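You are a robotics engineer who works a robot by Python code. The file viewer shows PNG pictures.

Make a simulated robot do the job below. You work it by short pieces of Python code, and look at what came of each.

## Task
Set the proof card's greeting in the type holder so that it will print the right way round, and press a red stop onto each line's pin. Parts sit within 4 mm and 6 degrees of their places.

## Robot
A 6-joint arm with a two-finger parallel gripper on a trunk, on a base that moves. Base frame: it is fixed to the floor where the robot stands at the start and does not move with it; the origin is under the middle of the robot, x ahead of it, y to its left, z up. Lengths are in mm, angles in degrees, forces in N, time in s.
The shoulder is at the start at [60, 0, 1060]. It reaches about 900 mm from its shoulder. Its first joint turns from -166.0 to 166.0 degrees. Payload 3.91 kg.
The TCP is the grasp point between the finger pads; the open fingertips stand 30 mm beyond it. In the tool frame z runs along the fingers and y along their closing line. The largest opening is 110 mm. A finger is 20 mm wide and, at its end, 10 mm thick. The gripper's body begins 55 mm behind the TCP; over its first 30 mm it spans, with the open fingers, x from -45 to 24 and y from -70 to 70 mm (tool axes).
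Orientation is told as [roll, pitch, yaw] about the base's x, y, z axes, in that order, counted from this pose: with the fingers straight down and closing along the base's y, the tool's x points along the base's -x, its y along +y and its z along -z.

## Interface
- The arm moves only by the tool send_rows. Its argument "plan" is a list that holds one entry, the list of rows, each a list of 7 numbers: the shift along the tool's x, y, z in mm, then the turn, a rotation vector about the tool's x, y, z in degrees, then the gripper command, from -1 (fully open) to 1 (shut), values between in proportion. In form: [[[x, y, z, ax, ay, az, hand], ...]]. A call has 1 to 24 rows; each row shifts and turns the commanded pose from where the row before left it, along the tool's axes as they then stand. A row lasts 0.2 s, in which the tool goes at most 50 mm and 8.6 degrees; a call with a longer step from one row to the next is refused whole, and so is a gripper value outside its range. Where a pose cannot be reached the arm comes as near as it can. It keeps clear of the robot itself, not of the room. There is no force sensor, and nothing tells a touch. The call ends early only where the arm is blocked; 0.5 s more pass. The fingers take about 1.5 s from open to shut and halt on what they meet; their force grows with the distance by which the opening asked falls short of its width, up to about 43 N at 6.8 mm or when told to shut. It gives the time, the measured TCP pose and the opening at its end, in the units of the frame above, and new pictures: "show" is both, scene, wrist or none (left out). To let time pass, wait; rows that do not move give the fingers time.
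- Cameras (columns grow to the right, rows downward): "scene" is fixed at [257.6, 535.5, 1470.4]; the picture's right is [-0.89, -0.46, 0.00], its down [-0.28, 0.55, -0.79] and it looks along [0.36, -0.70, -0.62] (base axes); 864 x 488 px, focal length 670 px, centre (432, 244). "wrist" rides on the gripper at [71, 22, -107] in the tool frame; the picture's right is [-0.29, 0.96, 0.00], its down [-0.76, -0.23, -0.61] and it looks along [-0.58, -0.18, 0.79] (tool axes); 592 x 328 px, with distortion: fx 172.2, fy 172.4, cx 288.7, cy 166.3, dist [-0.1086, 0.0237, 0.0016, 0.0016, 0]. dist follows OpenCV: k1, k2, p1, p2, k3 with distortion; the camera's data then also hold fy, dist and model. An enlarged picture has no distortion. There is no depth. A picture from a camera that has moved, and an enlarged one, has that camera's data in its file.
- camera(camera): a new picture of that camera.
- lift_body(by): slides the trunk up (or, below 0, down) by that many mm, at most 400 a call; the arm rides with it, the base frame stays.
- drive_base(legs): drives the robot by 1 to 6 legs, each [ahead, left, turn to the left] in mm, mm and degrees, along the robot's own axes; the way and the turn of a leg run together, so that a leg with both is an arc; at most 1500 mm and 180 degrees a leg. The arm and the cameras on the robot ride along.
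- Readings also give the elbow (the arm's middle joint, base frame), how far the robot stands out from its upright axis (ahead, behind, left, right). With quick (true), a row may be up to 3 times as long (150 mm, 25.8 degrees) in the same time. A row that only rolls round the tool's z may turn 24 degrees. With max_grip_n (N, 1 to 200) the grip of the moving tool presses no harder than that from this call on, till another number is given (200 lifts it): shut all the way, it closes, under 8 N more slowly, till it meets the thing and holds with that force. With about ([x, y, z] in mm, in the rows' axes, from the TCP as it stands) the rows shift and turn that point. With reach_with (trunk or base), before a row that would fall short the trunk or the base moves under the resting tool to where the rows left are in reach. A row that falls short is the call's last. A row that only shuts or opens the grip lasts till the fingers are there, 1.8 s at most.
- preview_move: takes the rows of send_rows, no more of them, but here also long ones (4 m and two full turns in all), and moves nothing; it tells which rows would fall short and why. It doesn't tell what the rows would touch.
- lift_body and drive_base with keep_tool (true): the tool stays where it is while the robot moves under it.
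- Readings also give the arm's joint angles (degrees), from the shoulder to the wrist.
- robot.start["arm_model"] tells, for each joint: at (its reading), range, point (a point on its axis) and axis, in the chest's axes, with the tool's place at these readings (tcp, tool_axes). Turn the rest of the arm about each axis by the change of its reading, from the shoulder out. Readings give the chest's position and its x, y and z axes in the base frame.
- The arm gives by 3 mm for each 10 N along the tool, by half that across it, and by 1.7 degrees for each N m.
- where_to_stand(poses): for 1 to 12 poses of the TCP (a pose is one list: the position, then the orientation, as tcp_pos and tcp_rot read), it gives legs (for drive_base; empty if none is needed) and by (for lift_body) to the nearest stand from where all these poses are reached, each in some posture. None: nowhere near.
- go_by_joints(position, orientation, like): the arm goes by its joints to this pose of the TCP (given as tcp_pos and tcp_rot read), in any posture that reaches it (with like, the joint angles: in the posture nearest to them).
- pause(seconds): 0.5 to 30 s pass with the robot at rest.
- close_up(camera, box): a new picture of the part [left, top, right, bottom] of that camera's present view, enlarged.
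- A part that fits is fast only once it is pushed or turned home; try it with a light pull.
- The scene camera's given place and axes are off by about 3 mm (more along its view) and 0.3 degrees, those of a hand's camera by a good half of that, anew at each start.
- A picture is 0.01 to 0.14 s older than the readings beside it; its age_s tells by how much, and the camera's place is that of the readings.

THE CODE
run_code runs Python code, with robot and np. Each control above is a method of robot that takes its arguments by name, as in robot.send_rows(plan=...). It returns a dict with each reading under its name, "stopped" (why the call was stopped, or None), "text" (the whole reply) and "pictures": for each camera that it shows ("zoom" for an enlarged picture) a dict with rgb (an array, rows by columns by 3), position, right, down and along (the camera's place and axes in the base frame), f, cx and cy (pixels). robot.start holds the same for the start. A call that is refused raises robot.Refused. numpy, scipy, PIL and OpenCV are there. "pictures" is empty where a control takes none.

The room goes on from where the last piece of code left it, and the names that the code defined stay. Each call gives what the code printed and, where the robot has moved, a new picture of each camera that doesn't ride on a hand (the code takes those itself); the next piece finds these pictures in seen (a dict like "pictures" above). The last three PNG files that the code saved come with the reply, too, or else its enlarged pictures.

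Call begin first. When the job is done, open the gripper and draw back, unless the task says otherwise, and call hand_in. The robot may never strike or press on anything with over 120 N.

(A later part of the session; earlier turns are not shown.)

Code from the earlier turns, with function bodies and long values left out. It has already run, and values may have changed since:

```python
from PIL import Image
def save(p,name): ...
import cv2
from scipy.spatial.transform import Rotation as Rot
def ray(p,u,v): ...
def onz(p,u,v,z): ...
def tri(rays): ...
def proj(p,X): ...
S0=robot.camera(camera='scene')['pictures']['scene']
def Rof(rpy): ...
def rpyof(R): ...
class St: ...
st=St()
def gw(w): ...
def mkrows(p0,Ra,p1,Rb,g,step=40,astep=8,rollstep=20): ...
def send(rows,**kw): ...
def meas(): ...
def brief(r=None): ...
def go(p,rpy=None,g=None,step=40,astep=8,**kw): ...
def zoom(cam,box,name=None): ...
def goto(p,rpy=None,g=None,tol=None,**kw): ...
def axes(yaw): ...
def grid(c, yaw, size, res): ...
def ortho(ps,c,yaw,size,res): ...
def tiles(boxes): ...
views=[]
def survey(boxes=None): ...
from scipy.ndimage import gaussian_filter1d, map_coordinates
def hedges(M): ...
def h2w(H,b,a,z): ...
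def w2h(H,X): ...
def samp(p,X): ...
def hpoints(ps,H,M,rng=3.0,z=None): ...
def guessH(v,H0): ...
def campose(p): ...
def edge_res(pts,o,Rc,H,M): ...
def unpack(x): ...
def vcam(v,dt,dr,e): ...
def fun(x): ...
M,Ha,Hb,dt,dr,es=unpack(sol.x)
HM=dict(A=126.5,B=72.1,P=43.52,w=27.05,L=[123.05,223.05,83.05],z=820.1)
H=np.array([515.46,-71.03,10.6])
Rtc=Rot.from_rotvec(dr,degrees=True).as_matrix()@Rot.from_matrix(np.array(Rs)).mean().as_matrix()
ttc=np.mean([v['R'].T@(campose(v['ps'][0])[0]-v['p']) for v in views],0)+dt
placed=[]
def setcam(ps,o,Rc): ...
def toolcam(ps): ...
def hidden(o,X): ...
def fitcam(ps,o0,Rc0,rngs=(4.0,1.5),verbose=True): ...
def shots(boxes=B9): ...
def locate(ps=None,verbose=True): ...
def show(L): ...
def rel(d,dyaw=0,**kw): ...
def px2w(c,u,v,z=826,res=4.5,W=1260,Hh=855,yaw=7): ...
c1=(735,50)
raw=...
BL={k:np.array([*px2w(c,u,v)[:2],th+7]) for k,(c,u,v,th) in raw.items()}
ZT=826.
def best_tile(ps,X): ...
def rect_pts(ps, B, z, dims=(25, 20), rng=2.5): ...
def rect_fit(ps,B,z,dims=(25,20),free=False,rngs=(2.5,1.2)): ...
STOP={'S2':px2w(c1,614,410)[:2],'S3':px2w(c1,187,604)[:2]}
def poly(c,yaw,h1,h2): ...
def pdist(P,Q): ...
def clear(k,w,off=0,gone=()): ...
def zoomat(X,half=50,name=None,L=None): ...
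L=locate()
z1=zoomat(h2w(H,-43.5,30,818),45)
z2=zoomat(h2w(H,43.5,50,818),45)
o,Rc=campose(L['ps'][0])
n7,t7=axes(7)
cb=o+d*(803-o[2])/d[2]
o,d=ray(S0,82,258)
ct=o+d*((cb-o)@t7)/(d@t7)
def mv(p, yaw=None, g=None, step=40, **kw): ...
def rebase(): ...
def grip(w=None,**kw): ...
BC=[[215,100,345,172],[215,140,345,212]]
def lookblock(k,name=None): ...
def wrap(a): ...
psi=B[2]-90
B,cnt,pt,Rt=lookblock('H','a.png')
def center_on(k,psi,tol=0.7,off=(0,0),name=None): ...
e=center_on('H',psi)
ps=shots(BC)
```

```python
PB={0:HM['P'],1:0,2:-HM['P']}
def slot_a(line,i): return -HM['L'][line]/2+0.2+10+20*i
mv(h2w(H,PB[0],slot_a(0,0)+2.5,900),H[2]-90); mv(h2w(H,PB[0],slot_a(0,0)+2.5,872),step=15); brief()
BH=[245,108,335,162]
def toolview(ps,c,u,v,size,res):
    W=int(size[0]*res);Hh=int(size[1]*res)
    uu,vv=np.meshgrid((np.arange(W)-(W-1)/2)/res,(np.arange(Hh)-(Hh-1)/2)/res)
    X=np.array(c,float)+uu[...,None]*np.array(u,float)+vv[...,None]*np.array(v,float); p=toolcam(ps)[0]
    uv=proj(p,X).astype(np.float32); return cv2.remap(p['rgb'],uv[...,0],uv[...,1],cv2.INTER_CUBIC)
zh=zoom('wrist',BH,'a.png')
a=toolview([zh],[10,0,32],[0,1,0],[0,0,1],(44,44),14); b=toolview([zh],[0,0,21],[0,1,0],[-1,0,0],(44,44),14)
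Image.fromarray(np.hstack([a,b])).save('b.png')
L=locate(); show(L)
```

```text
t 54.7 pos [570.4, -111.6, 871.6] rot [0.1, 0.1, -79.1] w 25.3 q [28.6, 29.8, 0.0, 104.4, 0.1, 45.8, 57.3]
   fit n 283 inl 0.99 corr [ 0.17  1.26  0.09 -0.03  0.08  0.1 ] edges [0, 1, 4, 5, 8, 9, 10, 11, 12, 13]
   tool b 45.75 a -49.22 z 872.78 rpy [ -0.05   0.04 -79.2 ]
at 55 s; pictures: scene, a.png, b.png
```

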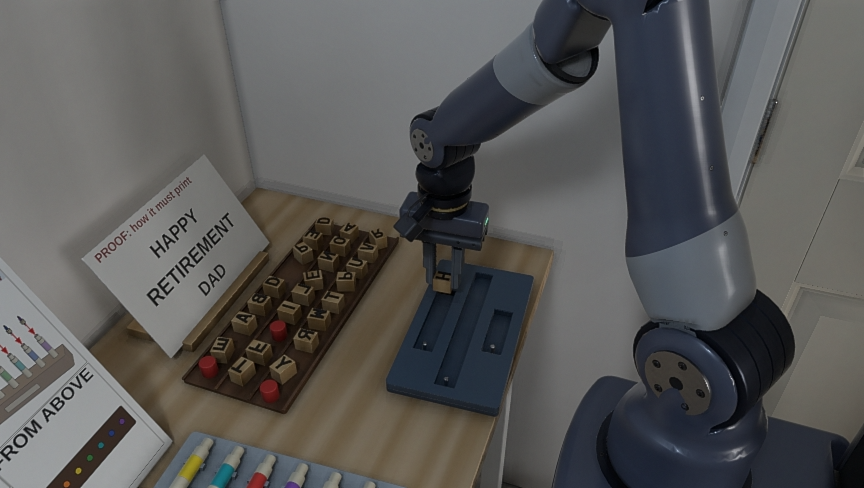

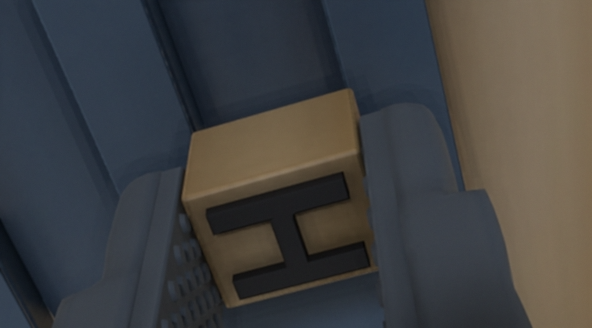

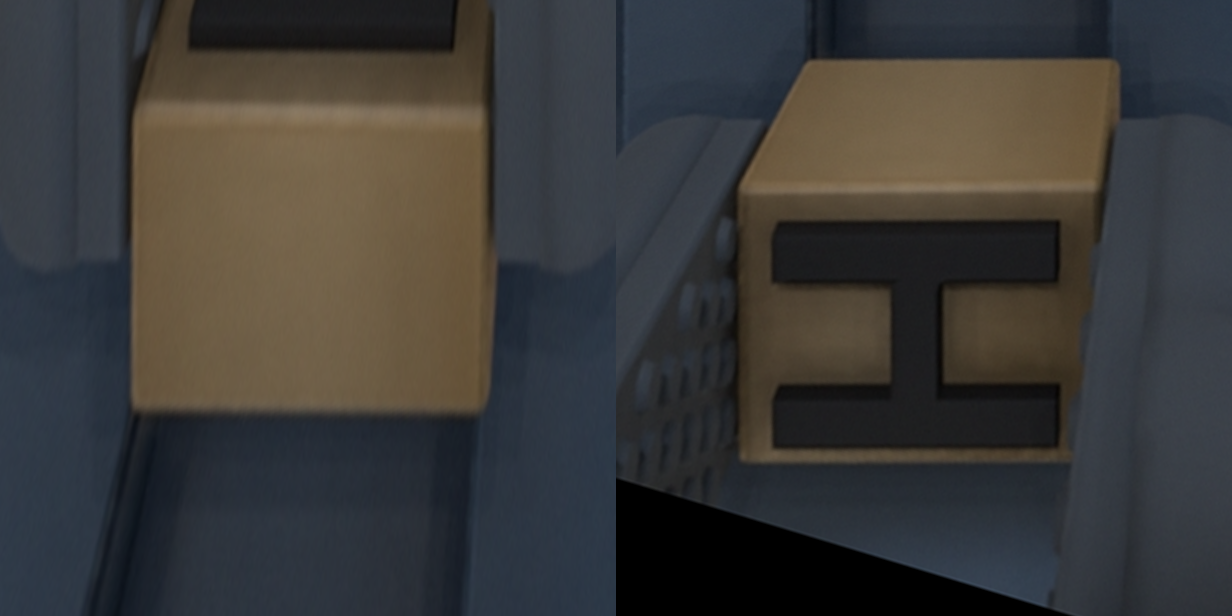

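```python
def chroma_edge(p,X):
    # X: (ns,nw,3) running from inside (wood) to outside; returns fractional index of the half-level crossing
    im,ok=samp(p,X); q=im.mean(1); c=(q[:,0]-q[:,2])/(q[:,0]+q[:,2]+10); c=gaussian_filter1d(q[:,0]-q[:,2],1.0)
    d=-np.gradient(gaussian_filter1d(c,1.0)); j=int(np.argmax(d[2:-2]))+2
    if d[j]<2.0 or not ok.all(): return None
    return j+np.clip(0.5*(d[j-1]-d[j+1])/min(-1e-6,d[j-1]-2*d[j]+d[j+1]),-1,1)
def inhand(z0,zh=None,hx=10,hy=13):
    zh=zh or zoom('wrist',BH); p=toolcam([zh])[0]; s=np.arange(-4,4.01,0.1); w=np.linspace(-1,1,7); out={}
    def run(f,cs,s=s):
        v=[chroma_edge(p,f(s[:,None]+0*w[None,:],c+w[None,:]+0*s[:,None])) for c in cs]; v=[s[0]+0.1*x for x in v if x is not None]
        return float(np.median(v)) if len(v)>=2 else np.nan
    xb=hx+run(lambda s,c:np.stack([hx+s,c,0*s+z0+22],-1),(-9,-6,-3,0,3,6,9))+0.2-hx
    xf=-hx-run(lambda s,c:np.stack([-hx-s,c,0*s+z0],-1),(-10,-7,-4,-1,2,5,8))-0.2+hx
    x0=xb if np.isfinite(xb) else xf
    y0=-run(lambda s,c:np.stack([0*s+x0+hx-0.3,-hy-s,z0+c],-1),(13,15,17,19),s=np.arange(-2,2.01,0.1))-0.05
    return np.array([xb,xf,y0])
for z0 in (18,20,22): print(z0,inhand(z0,zh))
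HB=22.
def held_pos(L,hp):
    X=L['p']+L['R']@np.array([hp[0],hp[1],hp[2]+HB]); b,a=w2h(H,X); return np.array([b,a,X[2]-HM['z']])
def step_to(L,hp,tgt,h,yawt,gain=1.0):
    cur=held_pos(L,hp); n,t=axes(H[2]); d=gain*((tgt[0]-cur[0])*n+(tgt[1]-cur[1])*t)+[0,0,h-cur[2]]
    dy=wrap(yawt-rpyof(L['R'])[2]); mv(st.p+d,st.yaw+(dy if abs(dy)>0.35 else 0),step=8)
ih=inhand(20,zh); hp=np.array([ih[0],ih[2],20.]); tgt=(PB[0],slot_a(0,0)+2.5); print(hp,tgt,held_pos(L,hp))
for h in (7.5,4.5,1.8):
    step_to(L,hp,tgt,h,H[2]-90); L=locate(verbose=False); print(h,held_pos(L,hp),rpyof(L['R']),L['info']['inl'])
zh=zoom('wrist',BH,'a.png'); print(inhand(20,zh))
uv=proj(S0,h2w(H,*tgt,825)); zoom('scene',[uv[0]-72,uv[1]-45,uv[0]+72,uv[1]+36],'b.png');
```

```text
18 [-0.05  0.75  0.14]
20 [-0.88 -0.57 -0.33]
22 [-1.72 -1.86 -0.8 ]
[-0.88 -0.33 20.  ] (43.52, -48.824999999999996) [ 45.39 -50.08  10.68]
7.5 [ 43.07 -47.96   7.35] [  0.04  -0.07 -79.21] 0.9964028776978417
4.5 [ 43.55 -49.68   4.01] [  0.04   0.07 -79.23] 0.992831541218638
1.8 [ 43.65 -48.64   2.63] [ -0.01  -0.   -79.21] 0.996268656716418
[-0.88 -0.57 -0.32]
at 56 s; pictures: scene, a.png, b.png
```

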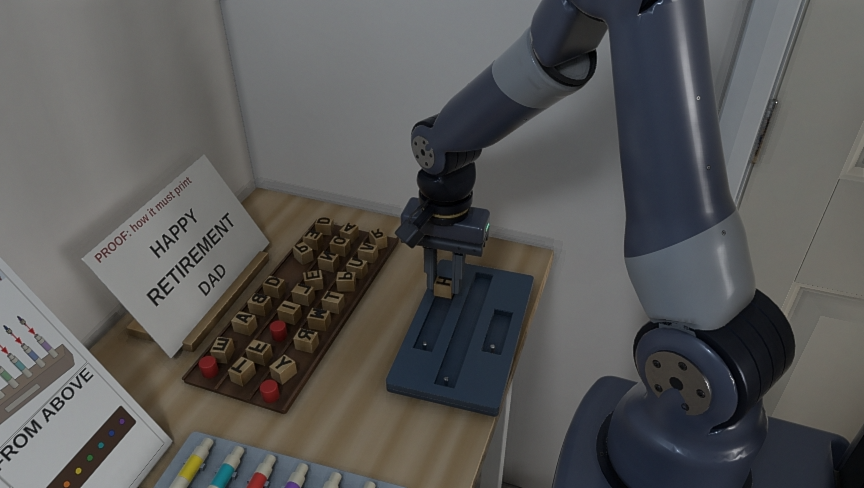

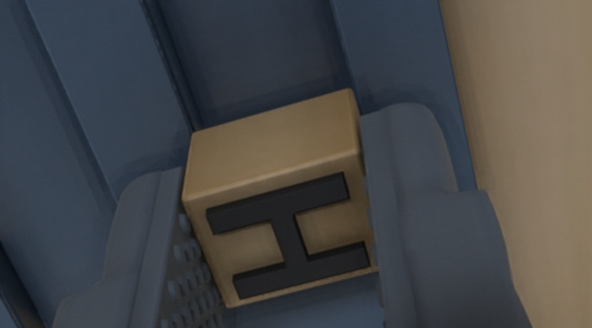

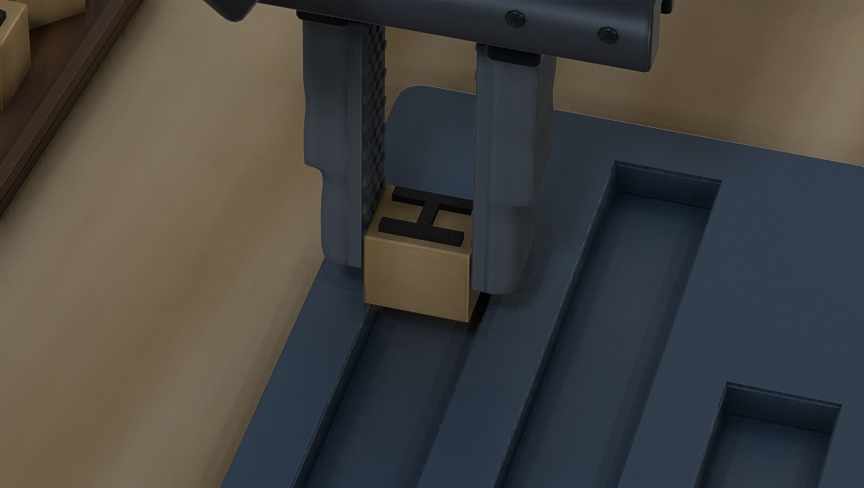

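```python
for h in (-1.5,-5,-8):
    step_to(L,hp,tgt,h,H[2]-90,gain=0.7); L=locate(verbose=False); c=held_pos(L,hp); ih=inhand(20); print(h,c,rpyof(L['R']),L['info']['inl'],ih)
    if c[2]>h+1.3 or abs(ih[0]-hp[0])>0.4: break
zh=zoom('wrist',BH,'a.png')
uv=proj(S0,h2w(H,*tgt,825)); zoom('scene',[uv[0]-72,uv[1]-45,uv[0]+72,uv[1]+36],'b.png');
```

```text
-1.5 [ 44.11 -48.71  -2.01] [ -0.08   0.07 -79.21] 0.9923954372623575 [-0.86 -0.58 -0.36]
-5 [ 43.68 -48.09  -4.76] [ -0.02  -0.01 -79.17] 0.9922779922779923 [-0.88 -0.58 -0.37]
-8 [ 43.07 -48.34  -8.49] [ -0.08   0.01 -79.15] 1.0 [-0.89 -0.6  -0.39]
at 58 s; pictures: scene, a.png, b.png
```

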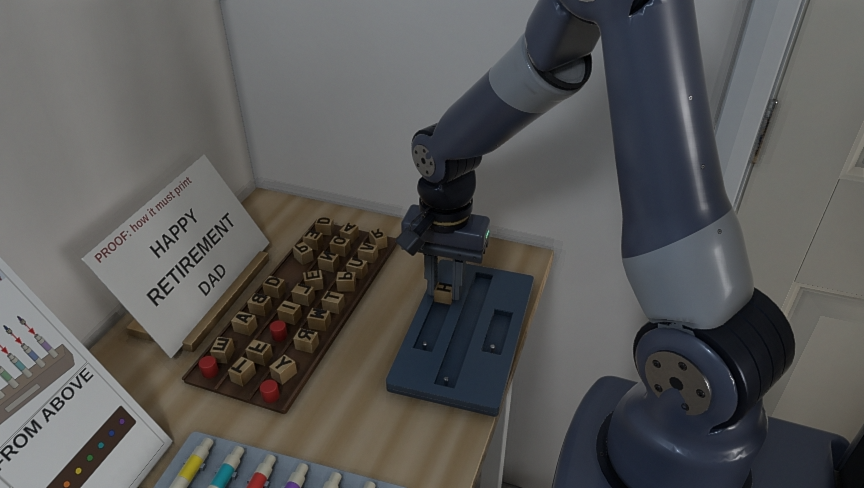

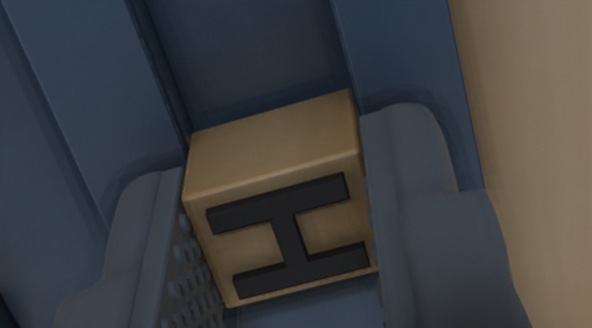

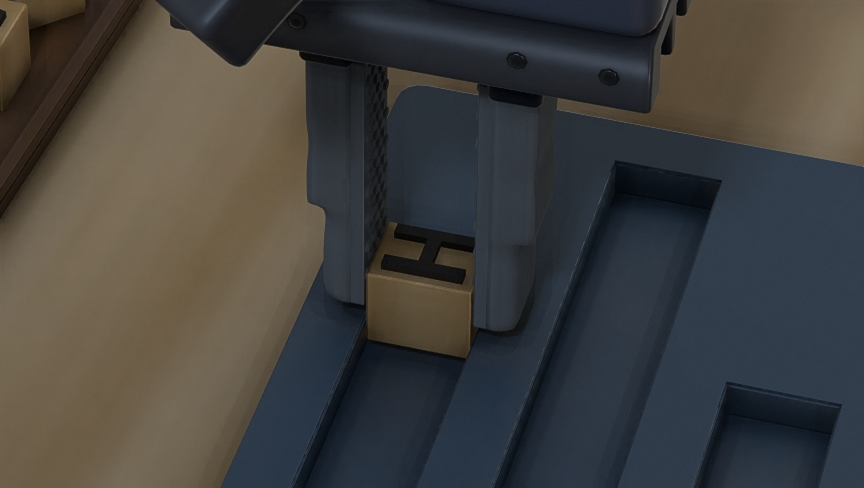

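```python
tg2=(PB[0],slot_a(0,0)-0.7)
step_to(L,hp,tg2,-9.0,H[2]-90); L=locate(); print(held_pos(L,hp),inhand(20))
c=held_pos(L,hp)
mv(st.p+[0,0,-10.9-c[2]]); L=locate(); print(held_pos(L,hp),inhand(20))
grip(33); brief()
mv(st.p+[0,0,30],step=10); L=locate(); show(L)
placed.append((PB[0],slot_a(0,0)))
ZP=HM['z']-10.6+22
def check_placed(L,line,i,z=None):
    X=h2w(H,PB[line],slot_a(line,i),0); B,dm,cnt=rect_fit(L['ps'],[X[0],X[1],H[2]],z or ZP,dims=(26,20),free=True); b,a=w2h(H,np.r_[B[:2],0])
    print('   placed: db %.2f da %.2f dyaw %.2f'%(b-PB[line],a-slot_a(line,i),B[2]-H[2]),dm,cnt)
check_placed(L,0,0)
Image.fromarray(ortho(L['ps'],h2w(H,20,-30,ZP),H[2],(140,100),7)).save('a.png')
uv=proj(S0,h2w(H,*tgt,825)); zoom('scene',[uv[0]-72,uv[1]-45,uv[0]+72,uv[1]+36],'b.png');
```

```text
fit n 256 inl 1.00 corr [-0.69  1.42  1.01 -0.02  0.12  0.1 ] edges [0, 1, 4, 5, 8, 9, 10, 11, 12, 13]
[ 43.35 -52.41  -8.73] [-0.9  -0.6  -0.52]
   fit n 255 inl 1.00 corr [-0.3   1.95  0.4   0.    0.1   0.14] edges [0, 1, 4, 5, 8, 9, 10, 11, 12, 13]
[ 42.92 -52.31  -9.99] [-0.89 -0.59 -0.48]
t 59.3 pos [568.9, -114.0, 850.4] rot [0.1, 0.1, -79.1] w 33.2 q [29.1, 32.7, 0.0, 105.1, 0.2, 42.2, 56.8]
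   fit n 298 inl 0.99 corr [ 1.47  0.76  0.93 -0.05  0.05  0.1 ] edges [0, 1, 4, 5, 8, 9, 10, 11, 12, 13]
   tool b 43.26 a -51.19 z 880.34 rpy [ -0.12   0.05 -79.24]
   placed: db 0.27 da 0.54 dyaw 0.13 [26.12 19.68] [6, 7, 7, 7]
at 60 s; pictures: scene, a.png, b.png
```

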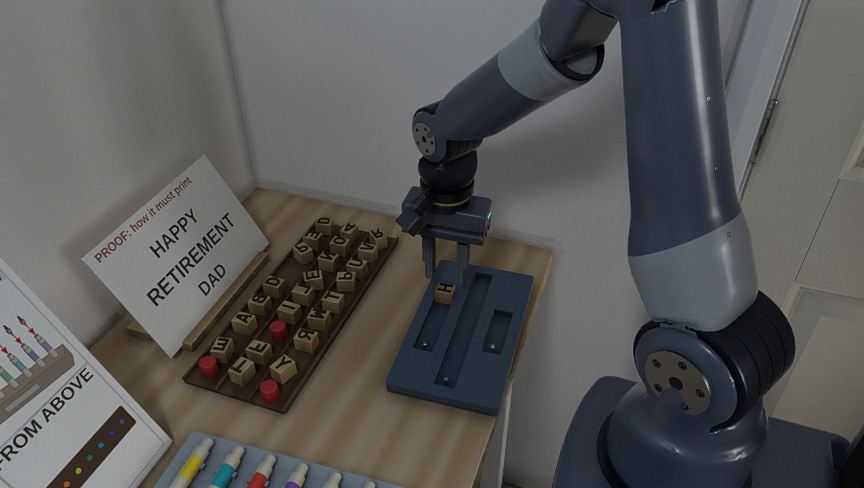

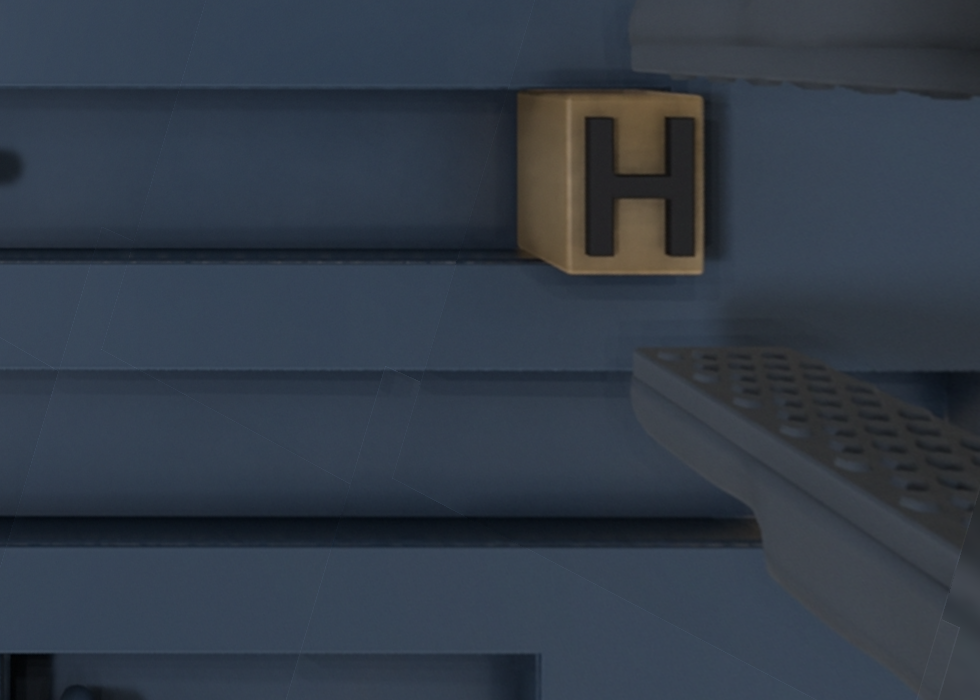

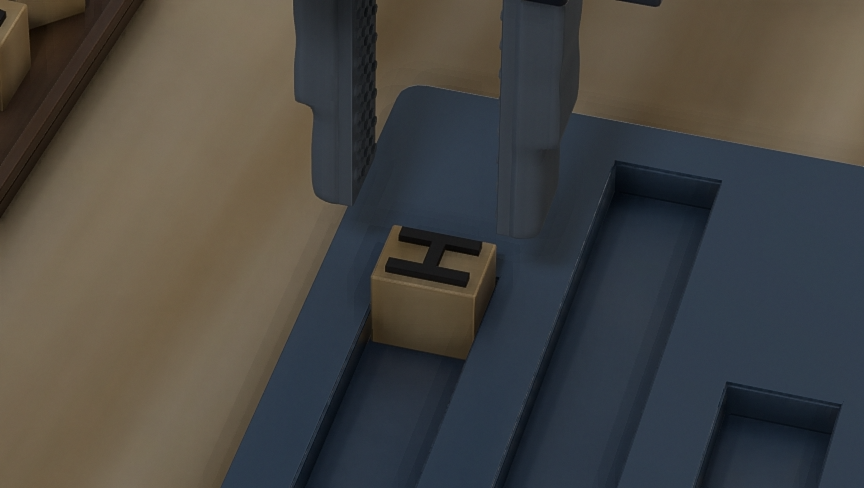

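```python
La=L
mv(h2w(H,PB[0],-20,895),H[2]+90,g=gw(70)); Lb=locate(); show(Lb)
for z in (830,831,832,833):
    print(z); check_placed(La,0,0,z); check_placed(Lb,0,0,z)
z1=zoomat(h2w(H,PB[0],-55,826),45); o,Rc=campose(Lb['ps'][0]); print(w2h(H,o),o[2])
Image.fromarray(ortho(setcam([z1],o,Rc),h2w(H,PB[0],-55,HM['z']),H[2],(50,36),20)).save('a.png')
```

```text
fit n 327 inl 0.93 corr [-0.42  0.67  1.75  0.1   0.05  0.16] edges [0, 1, 2, 4, 5, 7, 8, 9, 10, 11, 12, 13, 15]
   tool b 45.66 a -19.54 z 894.29 rpy [  0.03  -0.18 100.49]
830
   placed: db 0.06 da -0.15 dyaw 0.13 [26.36 19.87] [6, 7, 7, 7]
   placed: db -0.31 da -0.29 dyaw 0.11 [26.43 21.32] [7, 7, 7, 7]
831
   placed: db 0.20 da 0.31 dyaw 0.13 [26.2  19.74] [6, 7, 7, 7]
   placed: db -0.42 da -0.53 dyaw 0.12 [26.28 21.2 ] [7, 7, 7, 7]
832
   placed: db 0.34 da 0.76 dyaw 0.13 [26.04 19.62] [6, 7, 7, 7]
   placed: db -0.54 da -0.76 dyaw 0.10 [26.14 21.08] [7, 7, 7, 7]
833
   placed: db 0.40 da 1.22 dyaw 0.20 [25.73 19.49] [5, 7, 7, 7]
   placed: db -0.64 da -1.00 dyaw 0.09 [25.96 20.96] [7, 7, 7, 7]
(np.float64(24.022385154868815), np.float64(-91.37372117993068)) 1000.750114811551
at 65 s; pictures: scene, a.png
```

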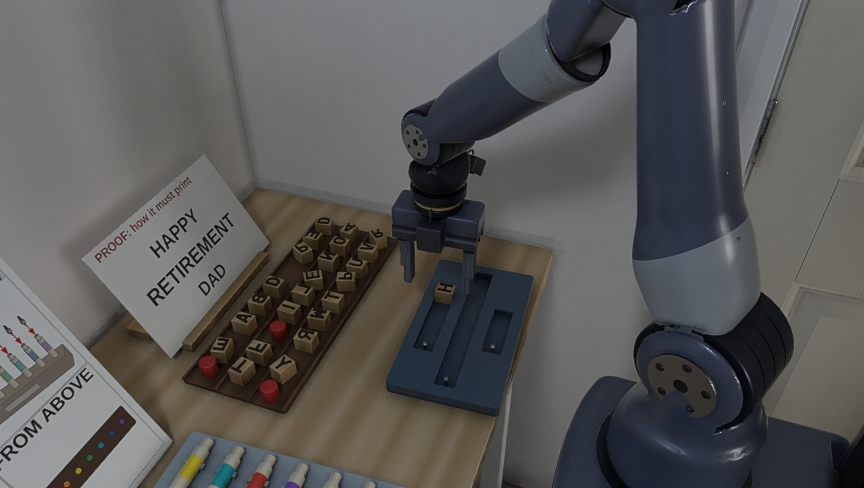

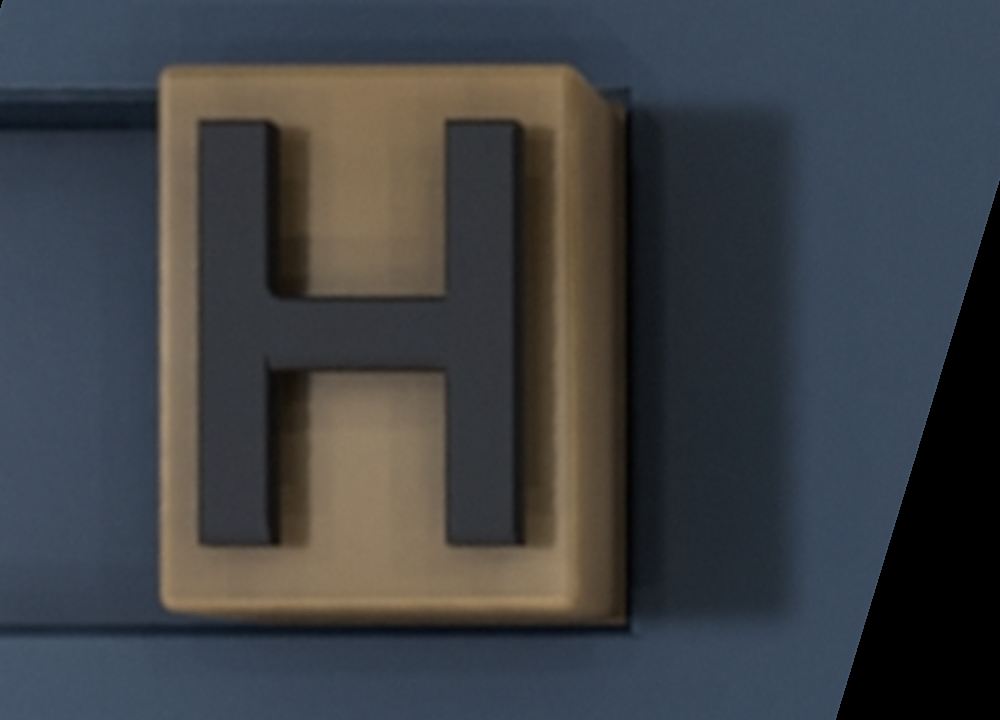

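```python
ZTR=905.
def up(z=ZTR):
    if st.p[2]<z-1: mv([st.p[0],st.p[1],z],step=25)
def pick(k,psi,offx,w=34,offy=0.0,tol=0.7,depth=8.5,name='p.png'):
    up(); B=BL[k]; Rt=Rof([0,0,psi]); P=np.r_[B[:2],0]-Rt@np.array([offx,offy,0])
    mv([P[0],P[1],ZTR],psi,g=gw(w)); mv([P[0],P[1],866],step=20)
    e=center_on(k,psi,tol=tol,off=(offx,offy),name=name)
    ztarget=ZT+30-depth; mv(st.p+[0,0,-(e[2]-(30-depth))+0.6],step=10)
    z1=meas()[0][2]; z2=robot.camera(camera='wrist')['pictures']['wrist']['position'][2]+ttc[2]
    grip(None,max_grip_n=15); z3=meas()[0][2]; wd=st.last['gripper_width']
    z0=np.mean([z1,z2,z3])-ZT; print('   z',z1,round(z2,1),z3,'z0 %.1f'%z0,'width',wd)
    mv(st.p+[0,0,20],step=10); up()
    wd=st.last['gripper_width']
    if not(18<wd<27): raise RuntimeError('grip width %s'%wd)
    return 0.5*(z0+(30-depth-0.7))
def safe_locate(verbose=False):
    L=locate(verbose=verbose); i=L['info']
    if i['inl']<0.75 or i['n']<60 or np.abs(i['e'][:2]).max()>4.2: print(i); raise RuntimeError('holder fit is off')
    return L
def place(line,i,s,z0,gap=2.8,push=1.3,name='q.png'):
    psi=H[2]+90*s; tgt=(PB[line],slot_a(line,i)+gap); Rt=Rof([0,0,psi])
    P=h2w(H,tgt[0]-1.5,tgt[1],ZTR)-Rt@np.array([2.0*s,0,0]); mv(P,psi); mv([P[0],P[1],HM['z']+HB+z0+17],step=15)
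    L=safe_locate(True); ih=inhand(z0); print('   inhand',ih,'z0 %.1f'%z0)
    if not np.isfinite(ih[[0,2]]).all() or abs(ih[2])>1.0 or (np.isfinite(ih[1]) and abs(ih[0]-ih[1])>1.2): raise RuntimeError('odd in-hand pose')
    hp=np.array([ih[0],ih[2],z0])
    def go_h(h,tg=tgt,gain=1.0):
        nonlocal L
        step_to(L,hp,tg,h,psi,gain); L=safe_locate(); c=held_pos(L,hp); print('   h %.1f: db %.2f da %.2f h %.2f dyaw %.2f'%(h,c[0]-tg[0],c[1]-tg[1],c[2],wrap(rpyof(L['R'])[2]-psi))); return c
    go_h(12); go_h(8); go_h(4.5)
    for tr in range(8):
        c=go_h(1.5,gain=0.8)
        if abs(c[0]-tgt[0])>0.4 or c[1]-tgt[1]<-1.3:
            go_h(7.5,gain=0.5); go_h(4.5); continue
        zc=st.p[2]; c=go_h(-2.0,gain=0.6); ih2=inhand(z0)
        if c[2]<-0.9 and abs(ih2[0]-ih[0])<0.3: break
        print('   on the rim?',ih2); mv([st.p[0],st.p[1],zc+5]); L=safe_locate(); ih=inhand(z0); hp[:2]=ih[[0,2]]; go_h(4.5)
    else: raise RuntimeError('no entry')
    c=go_h(-5.3,gain=0.6)
    if c[2]>-3.8: raise RuntimeError('stuck')
    c=go_h(-8.5,gain=0.6)
    if c[2]>-7: raise RuntimeError('stuck')
    tg2=(PB[line],slot_a(line,i)-push); c=go_h(-9.0,tg2,gain=1.0)
    if c[1]>slot_a(line,i)+0.3: c=go_h(-9.0,tg2,gain=0.8)
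    mv(st.p+[0,0,-10.9-c[2]]); L=safe_locate(); c=held_pos(L,hp); print('   seated: db %.2f da %.2f h %.2f'%(c[0]-PB[line],c[1]-slot_a(line,i),c[2]),inhand(z0))
    grip(32); mv(st.p+[0,0,32],step=11); placed.append((PB[line],slot_a(line,i)))
    L=safe_locate(); check_placed(L,line,i)
    Image.fromarray(ortho(L['ps'],h2w(H,PB[line],slot_a(line,i),ZP),H[2],(130,80),6)).save(name)
    return L
def sview(line,i,name='s.png'):
    uv=proj(S0,h2w(H,PB[line],slot_a(line,i),825)); zoom('scene',[uv[0]-72,uv[1]-45,uv[0]+72,uv[1]+36],name)
z0=pick('A1',BL['A1'][2]-90,-1.5); L=place(0,1,-1,z0); sview(0,1)
```

```text
block in tool [-1.62 -2.18 39.21] dyaw 0.18 [0, 7, 7, 7]
   block in tool [-1.29  0.01 39.99] dyaw 0.14 [0, 7, 7, 7]
   z 847.4 847.6 847.7 z0 21.6 width 25.2
   fit n 289 inl 0.99 corr [ 0.22  0.56  0.68 -0.07  0.06  0.12] edges [0, 1, 2, 4, 5, 8, 9, 10, 11, 12, 13]
   inhand [-1.02 -0.73 -0.37] z0 21.2
   h 12.0: db 0.37 da -0.14 h 12.71 dyaw -0.17
   h 8.0: db 0.67 da -0.36 h 8.65 dyaw -0.14
   h 4.5: db -0.32 da 0.45 h 4.13 dyaw -0.16
   h 1.5: db -0.43 da -0.75 h 2.03 dyaw -0.15
   h 7.5: db -0.15 da -0.02 h 7.19 dyaw -0.18
   h 4.5: db 0.46 da -0.14 h 4.84 dyaw -0.14
   h 1.5: db 0.18 da 0.41 h 1.41 dyaw -0.12
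   h -2.0: db 0.05 da 0.02 h -2.70 dyaw -0.11
   h -5.3: db -0.47 da 0.49 h -5.30 dyaw -0.12
   h -8.5: db -0.66 da 0.28 h -8.07 dyaw -0.11
   h -9.0: db -0.19 da 0.29 h -8.53 dyaw -0.11
   seated: db -0.15 da -1.01 h -10.63 [-1.03 -2.44 -0.41]
   placed: db 0.61 da -0.89 dyaw 0.00 [26.32 22.82] [7, 7, 7, 6]
at 89 s; pictures: scene, p.png, q.png, s.png
```

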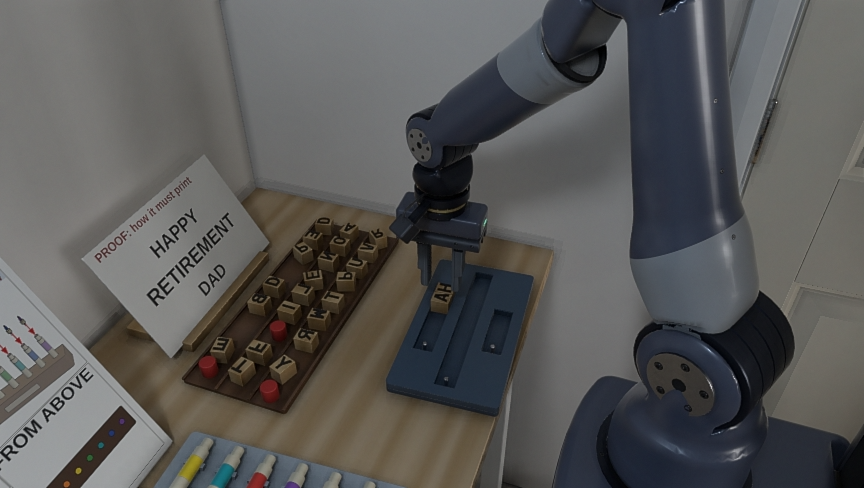

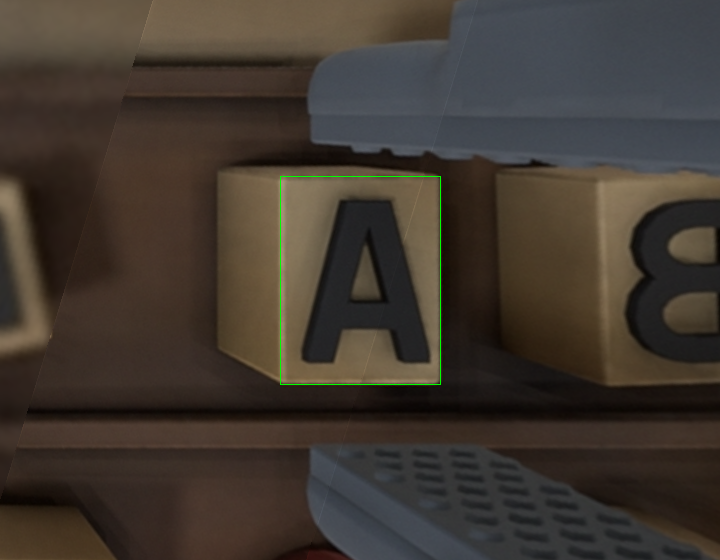

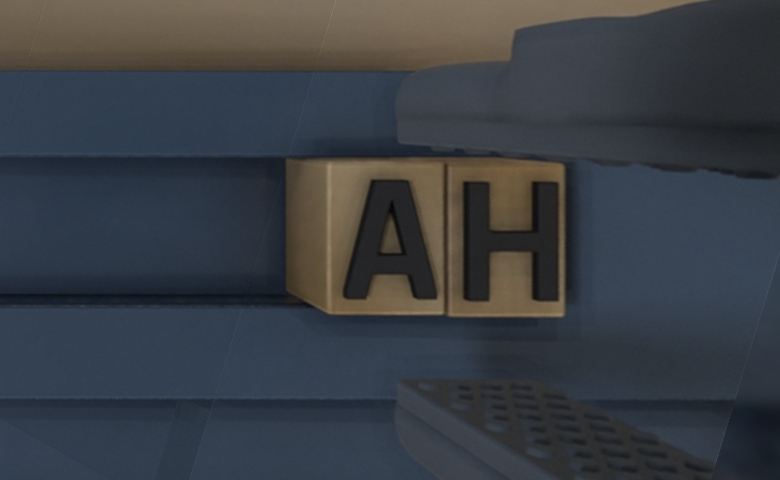

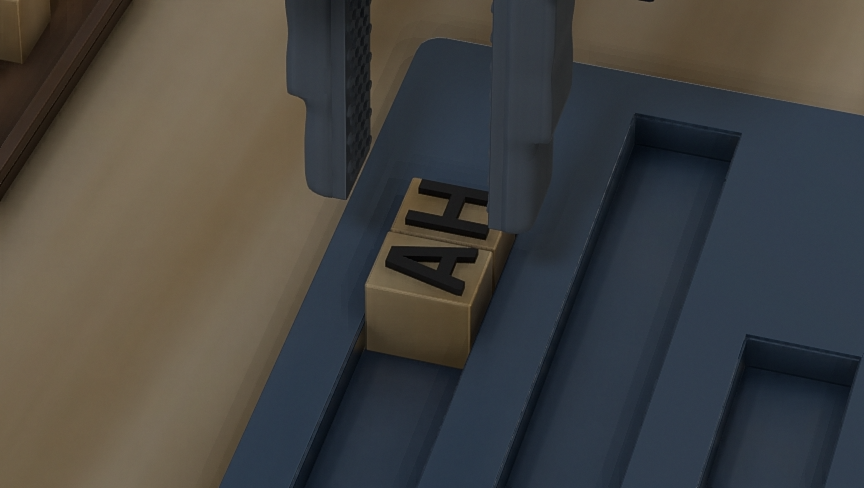

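```python
z0=pick('P2',BL['P2'][2]-90,-2.0,w=33); L=place(0,2,-1,z0); sview(0,2)
```

```text
block in tool [-1.65  0.11 39.75] dyaw 0.58 [1, 7, 7, 7]
   z 849.1 848.0 849.3 z0 22.8 width 25.3
   fit n 270 inl 0.99 corr [-0.93  1.07  0.51 -0.08  0.04  0.09] edges [0, 1, 2, 4, 5, 6, 8, 9, 10, 11, 12, 13]
   inhand [-2.59 -2.34 -0.46] z0 21.8
   h 12.0: db -0.61 da 0.69 h 11.73 dyaw 0.12
   h 8.0: db 0.18 da -0.11 h 8.51 dyaw 0.14
   h 4.5: db 0.49 da 0.02 h 5.17 dyaw 0.14
   h 1.5: db -0.91 da 0.55 h 1.02 dyaw 0.10
   h 7.5: db -1.02 da -0.10 h 8.11 dyaw 0.12
   h 4.5: db 1.34 da 0.17 h 4.00 dyaw 0.12
   h 1.5: db -0.52 da -0.32 h 0.90 dyaw 0.13
   h 7.5: db -0.25 da -0.28 h 7.76 dyaw 0.07
   h 4.5: db 0.56 da -0.27 h 5.30 dyaw 0.11
   h 1.5: db -0.11 da 0.37 h 1.75 dyaw 0.10
   h -2.0: db -0.51 da 0.24 h -1.85 dyaw 0.09
   h -5.3: db -0.30 da -0.00 h -5.92 dyaw 0.11
   h -8.5: db -0.21 da 0.10 h -8.27 dyaw 0.10
   h -9.0: db -0.26 da 0.26 h -8.80 dyaw 0.12
   seated: db -0.32 da -1.07 h -11.30 [-2.67  3.2  -0.48]
   placed: db 0.55 da 0.78 dyaw 0.19 [26.39 19.54] [7, 7, 7, 7]
at 114 s; pictures: scene, p.png, q.png, s.png
```

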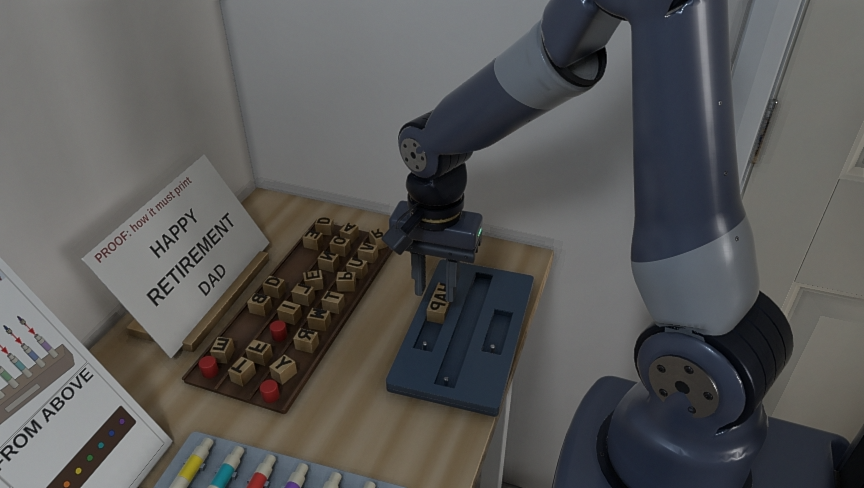

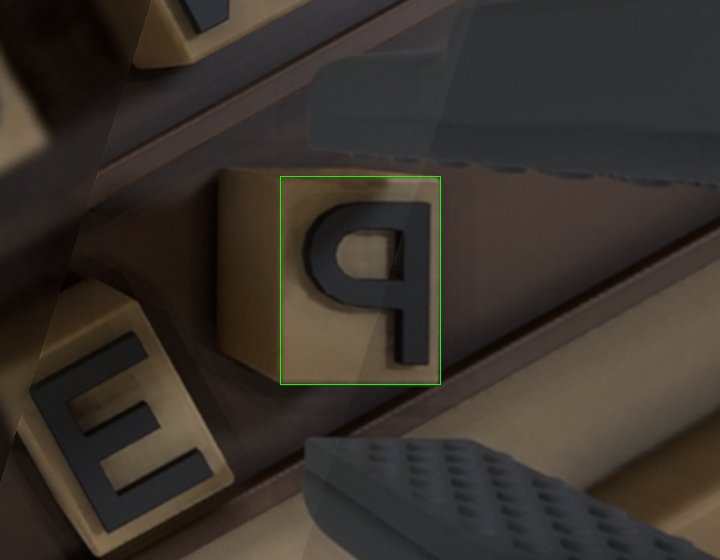

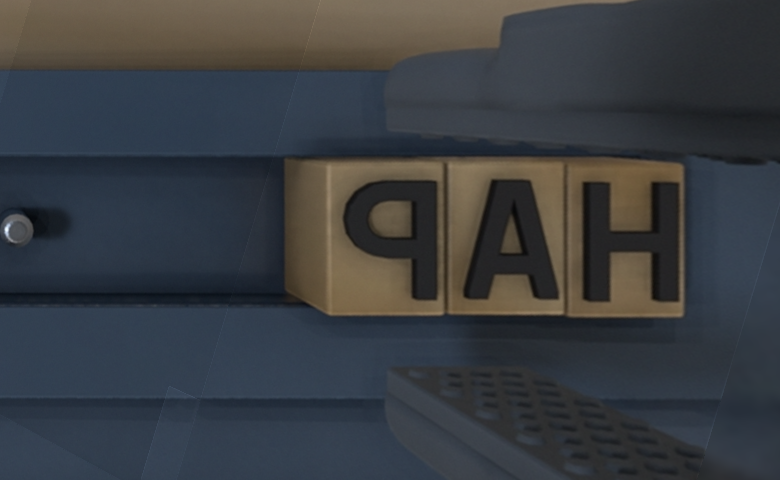

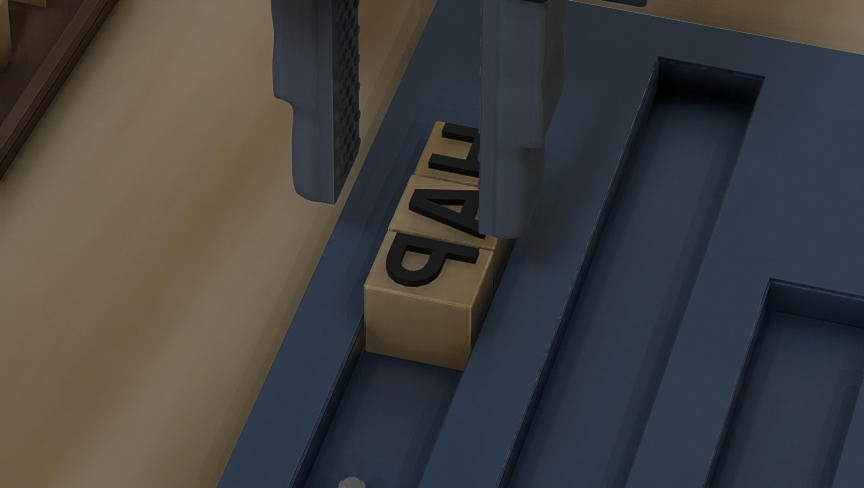

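```python
z0=pick('P1',BL['P1'][2]-90,-2.0,w=33); L=place(0,3,-1,z0); sview(0,3)
```

```text
block in tool [-3.77  0.14 39.02] dyaw 0.55 [5, 7, 5, 7]
   block in tool [-1.74  0.49 38.65] dyaw 0.47 [5, 7, 4, 7]
   z 848.3 847.8 848.8 z0 22.3 width 25.4
   fit n 262 inl 0.99 corr [-1.15  0.68 -1.22 -0.07  0.02  0.07] edges [0, 1, 2, 4, 5, 6, 8, 9, 10, 12, 13, 14]
   inhand [-1.71 -1.31 -0.27] z0 21.6
   h 12.0: db 0.10 da 0.16 h 12.11 dyaw 0.15
   h 8.0: db -0.08 da 0.12 h 8.27 dyaw 0.15
   h 4.5: db 0.49 da 0.10 h 4.52 dyaw 0.12
   h 1.5: db 0.10 da 0.06 h 1.24 dyaw 0.19
   h -2.0: db -0.33 da -0.04 h -1.98 dyaw 0.19
   h -5.3: db -0.16 da 0.03 h -5.37 dyaw 0.19
   h -8.5: db -0.15 da 0.24 h -7.77 dyaw 0.19
   h -9.0: db -0.16 da -0.13 h -8.69 dyaw 0.12
   seated: db -0.14 da -1.16 h -10.41 [-1.83 -3.46 -0.33]
   placed: db 0.47 da 0.17 dyaw 0.82 [26.32 19.28] [7, 7, 7, 7]
at 139 s; pictures: scene, p.png, q.png, s.png
```

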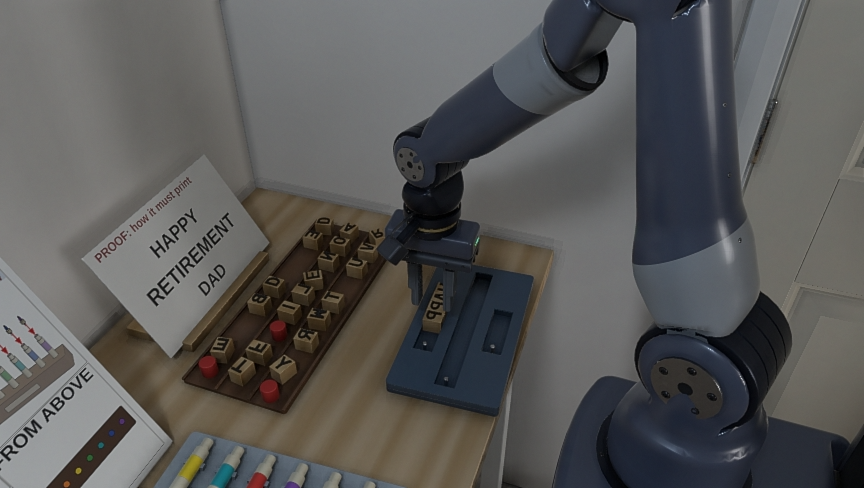

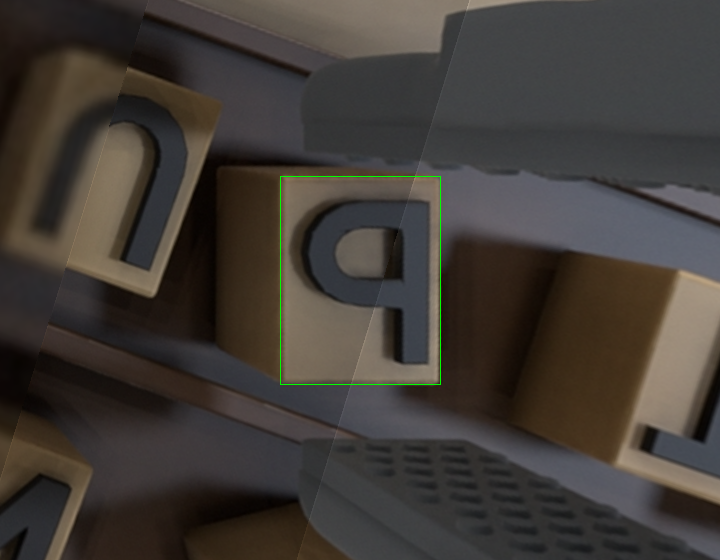

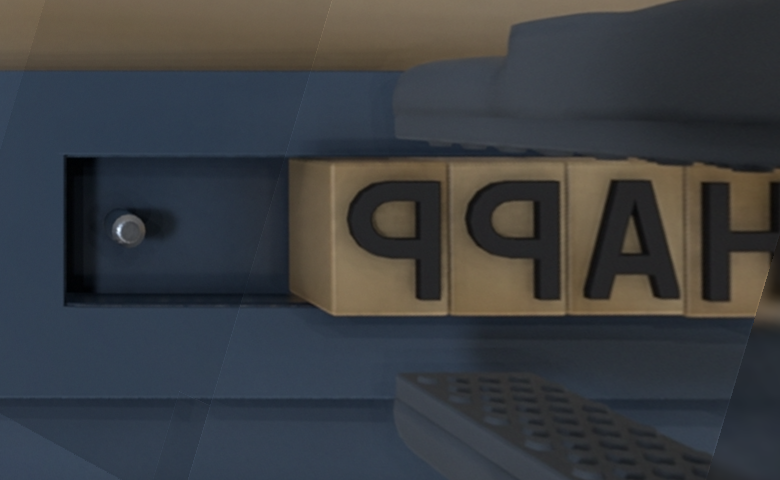

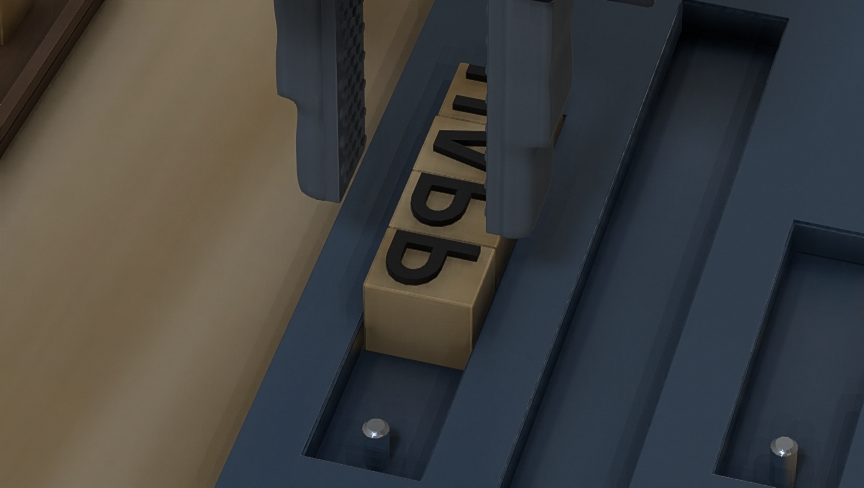

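```python
def regrip(k,psi,dest,th_new,w=29):
    th0=BL[k][2]; z0=pick(k,psi,0.0,w=w); psi2=st.yaw+(th_new-th0)
    mv([dest[0],dest[1],ZTR],psi2); mv([dest[0],dest[1],872],step=20); 
    ps=shots(BC); Image.fromarray(ortho(ps,[dest[0],dest[1],ZT],7,(130,100),6)).save('q.png')
    p=meas()[0]; print('   over',p-[*dest,872])
    mv([dest[0],dest[1],ZT+z0+4],step=12); z=meas()[0][2]; mv([dest[0],dest[1],ZT+z0-0.6]); brief()
    grip(w); mv(st.p+[0,0,20],step=10); BL[k]=np.array([dest[0],dest[1],th_new])
    B,cnt,pt,Rt=lookblock(k,'s.png'); print('   now',B,cnt); BL[k]=B
for k in ('H','A1','P1','P2'): BL.pop(k,None)
regrip('Y',BL['Y'][2],(688.5,95.0),7.0)
print(clear('Y',34))
```

```text
block in tool [-2.95 -1.79 39.19] dyaw 0.92 [7, 7, 4, 7]
   block in tool [ 0.44 -0.41 39.79] dyaw 0.58 [7, 7, 2, 7]
   z 847.5 847.2 847.7 z0 21.5 width 19.3
   over [ 0.6  0.  -1.8]
t 152.5 pos [690.6, 95.3, 847.1] rot [-0.1, 0.2, 6.8] w 19.3 q [-1.4, 43.8, 0.0, 84.8, 0.0, 51.4, 1.3]
   now [689.16  95.53   7.17] [7, 7, 0, 7]
[(7.6, 'F'), (16.2, 'T1')]
at 154 s; pictures: scene, p.png, q.png, s.png
```

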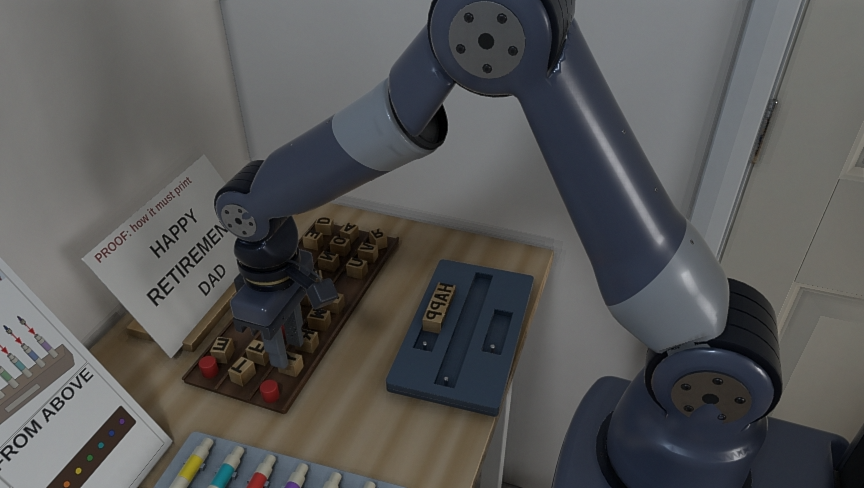

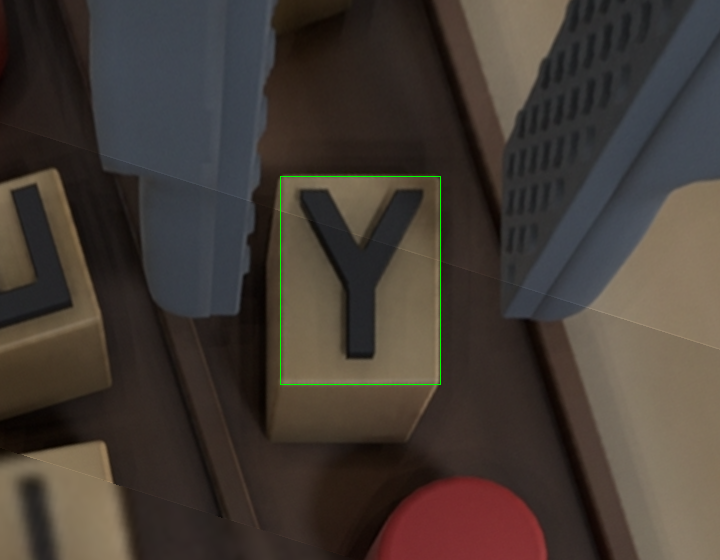

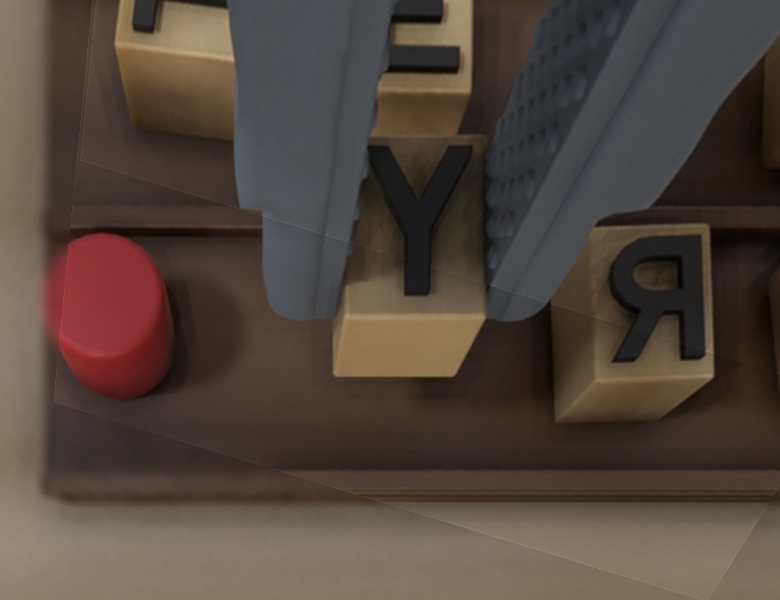

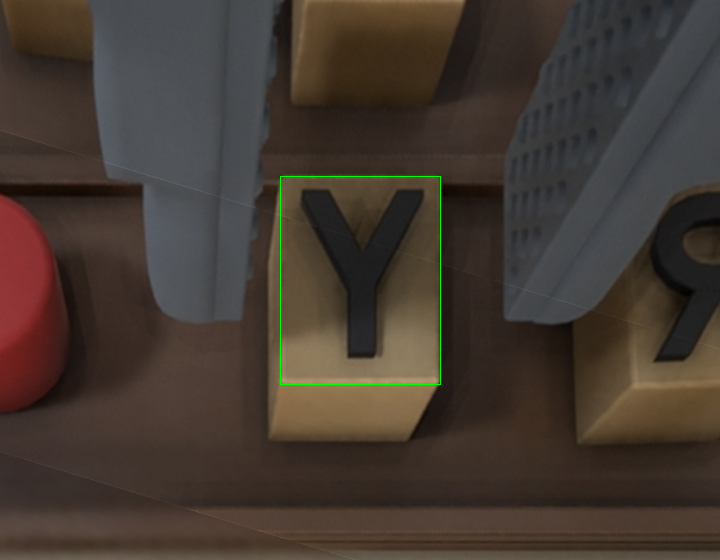

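```python
z0=pick('Y',BL['Y'][2]-90,-2.0,w=34); L=place(0,4,-1,z0); sview(0,4); BL.pop('Y');
```

```text
block in tool [-4.25 -2.22 37.85] dyaw 0.19 [0, 7, 7, 7]
   block in tool [-1.7  -0.58 38.54] dyaw 0.10 [0, 7, 7, 7]
   z 848.0 849.3 847.8 z0 22.4 width 25.4
   fit n 240 inl 1.00 corr [-1.49  0.29  0.6  -0.05  0.06  0.13] edges [0, 1, 2, 4, 5, 6, 8, 9, 10, 12, 13, 14]
   inhand [-2.32 -1.96 -0.18] z0 21.6
   h 12.0: db 0.54 da 0.16 h 12.34 dyaw -0.21
   h 8.0: db 0.44 da -0.99 h 8.10 dyaw -0.21
   h 4.5: db -0.46 da -0.14 h 3.83 dyaw -0.22
   h 1.5: db 0.16 da 0.10 h 1.82 dyaw -0.19
   h -2.0: db -0.53 da 0.04 h -1.74 dyaw -0.19
   h -5.3: db 0.22 da 0.41 h -4.63 dyaw -0.18
   h -8.5: db -0.19 da 0.39 h -9.89 dyaw -0.17
   h -9.0: db -0.16 da -0.29 h -8.95 dyaw -0.16
   seated: db -0.13 da -1.53 h -10.05 [-2.36 -3.68 -0.23]
   placed: db 0.57 da 0.12 dyaw -0.02 [26.4  19.44] [7, 7, 7, 7]
at 172 s; pictures: scene, p.png, q.png, s.png
```

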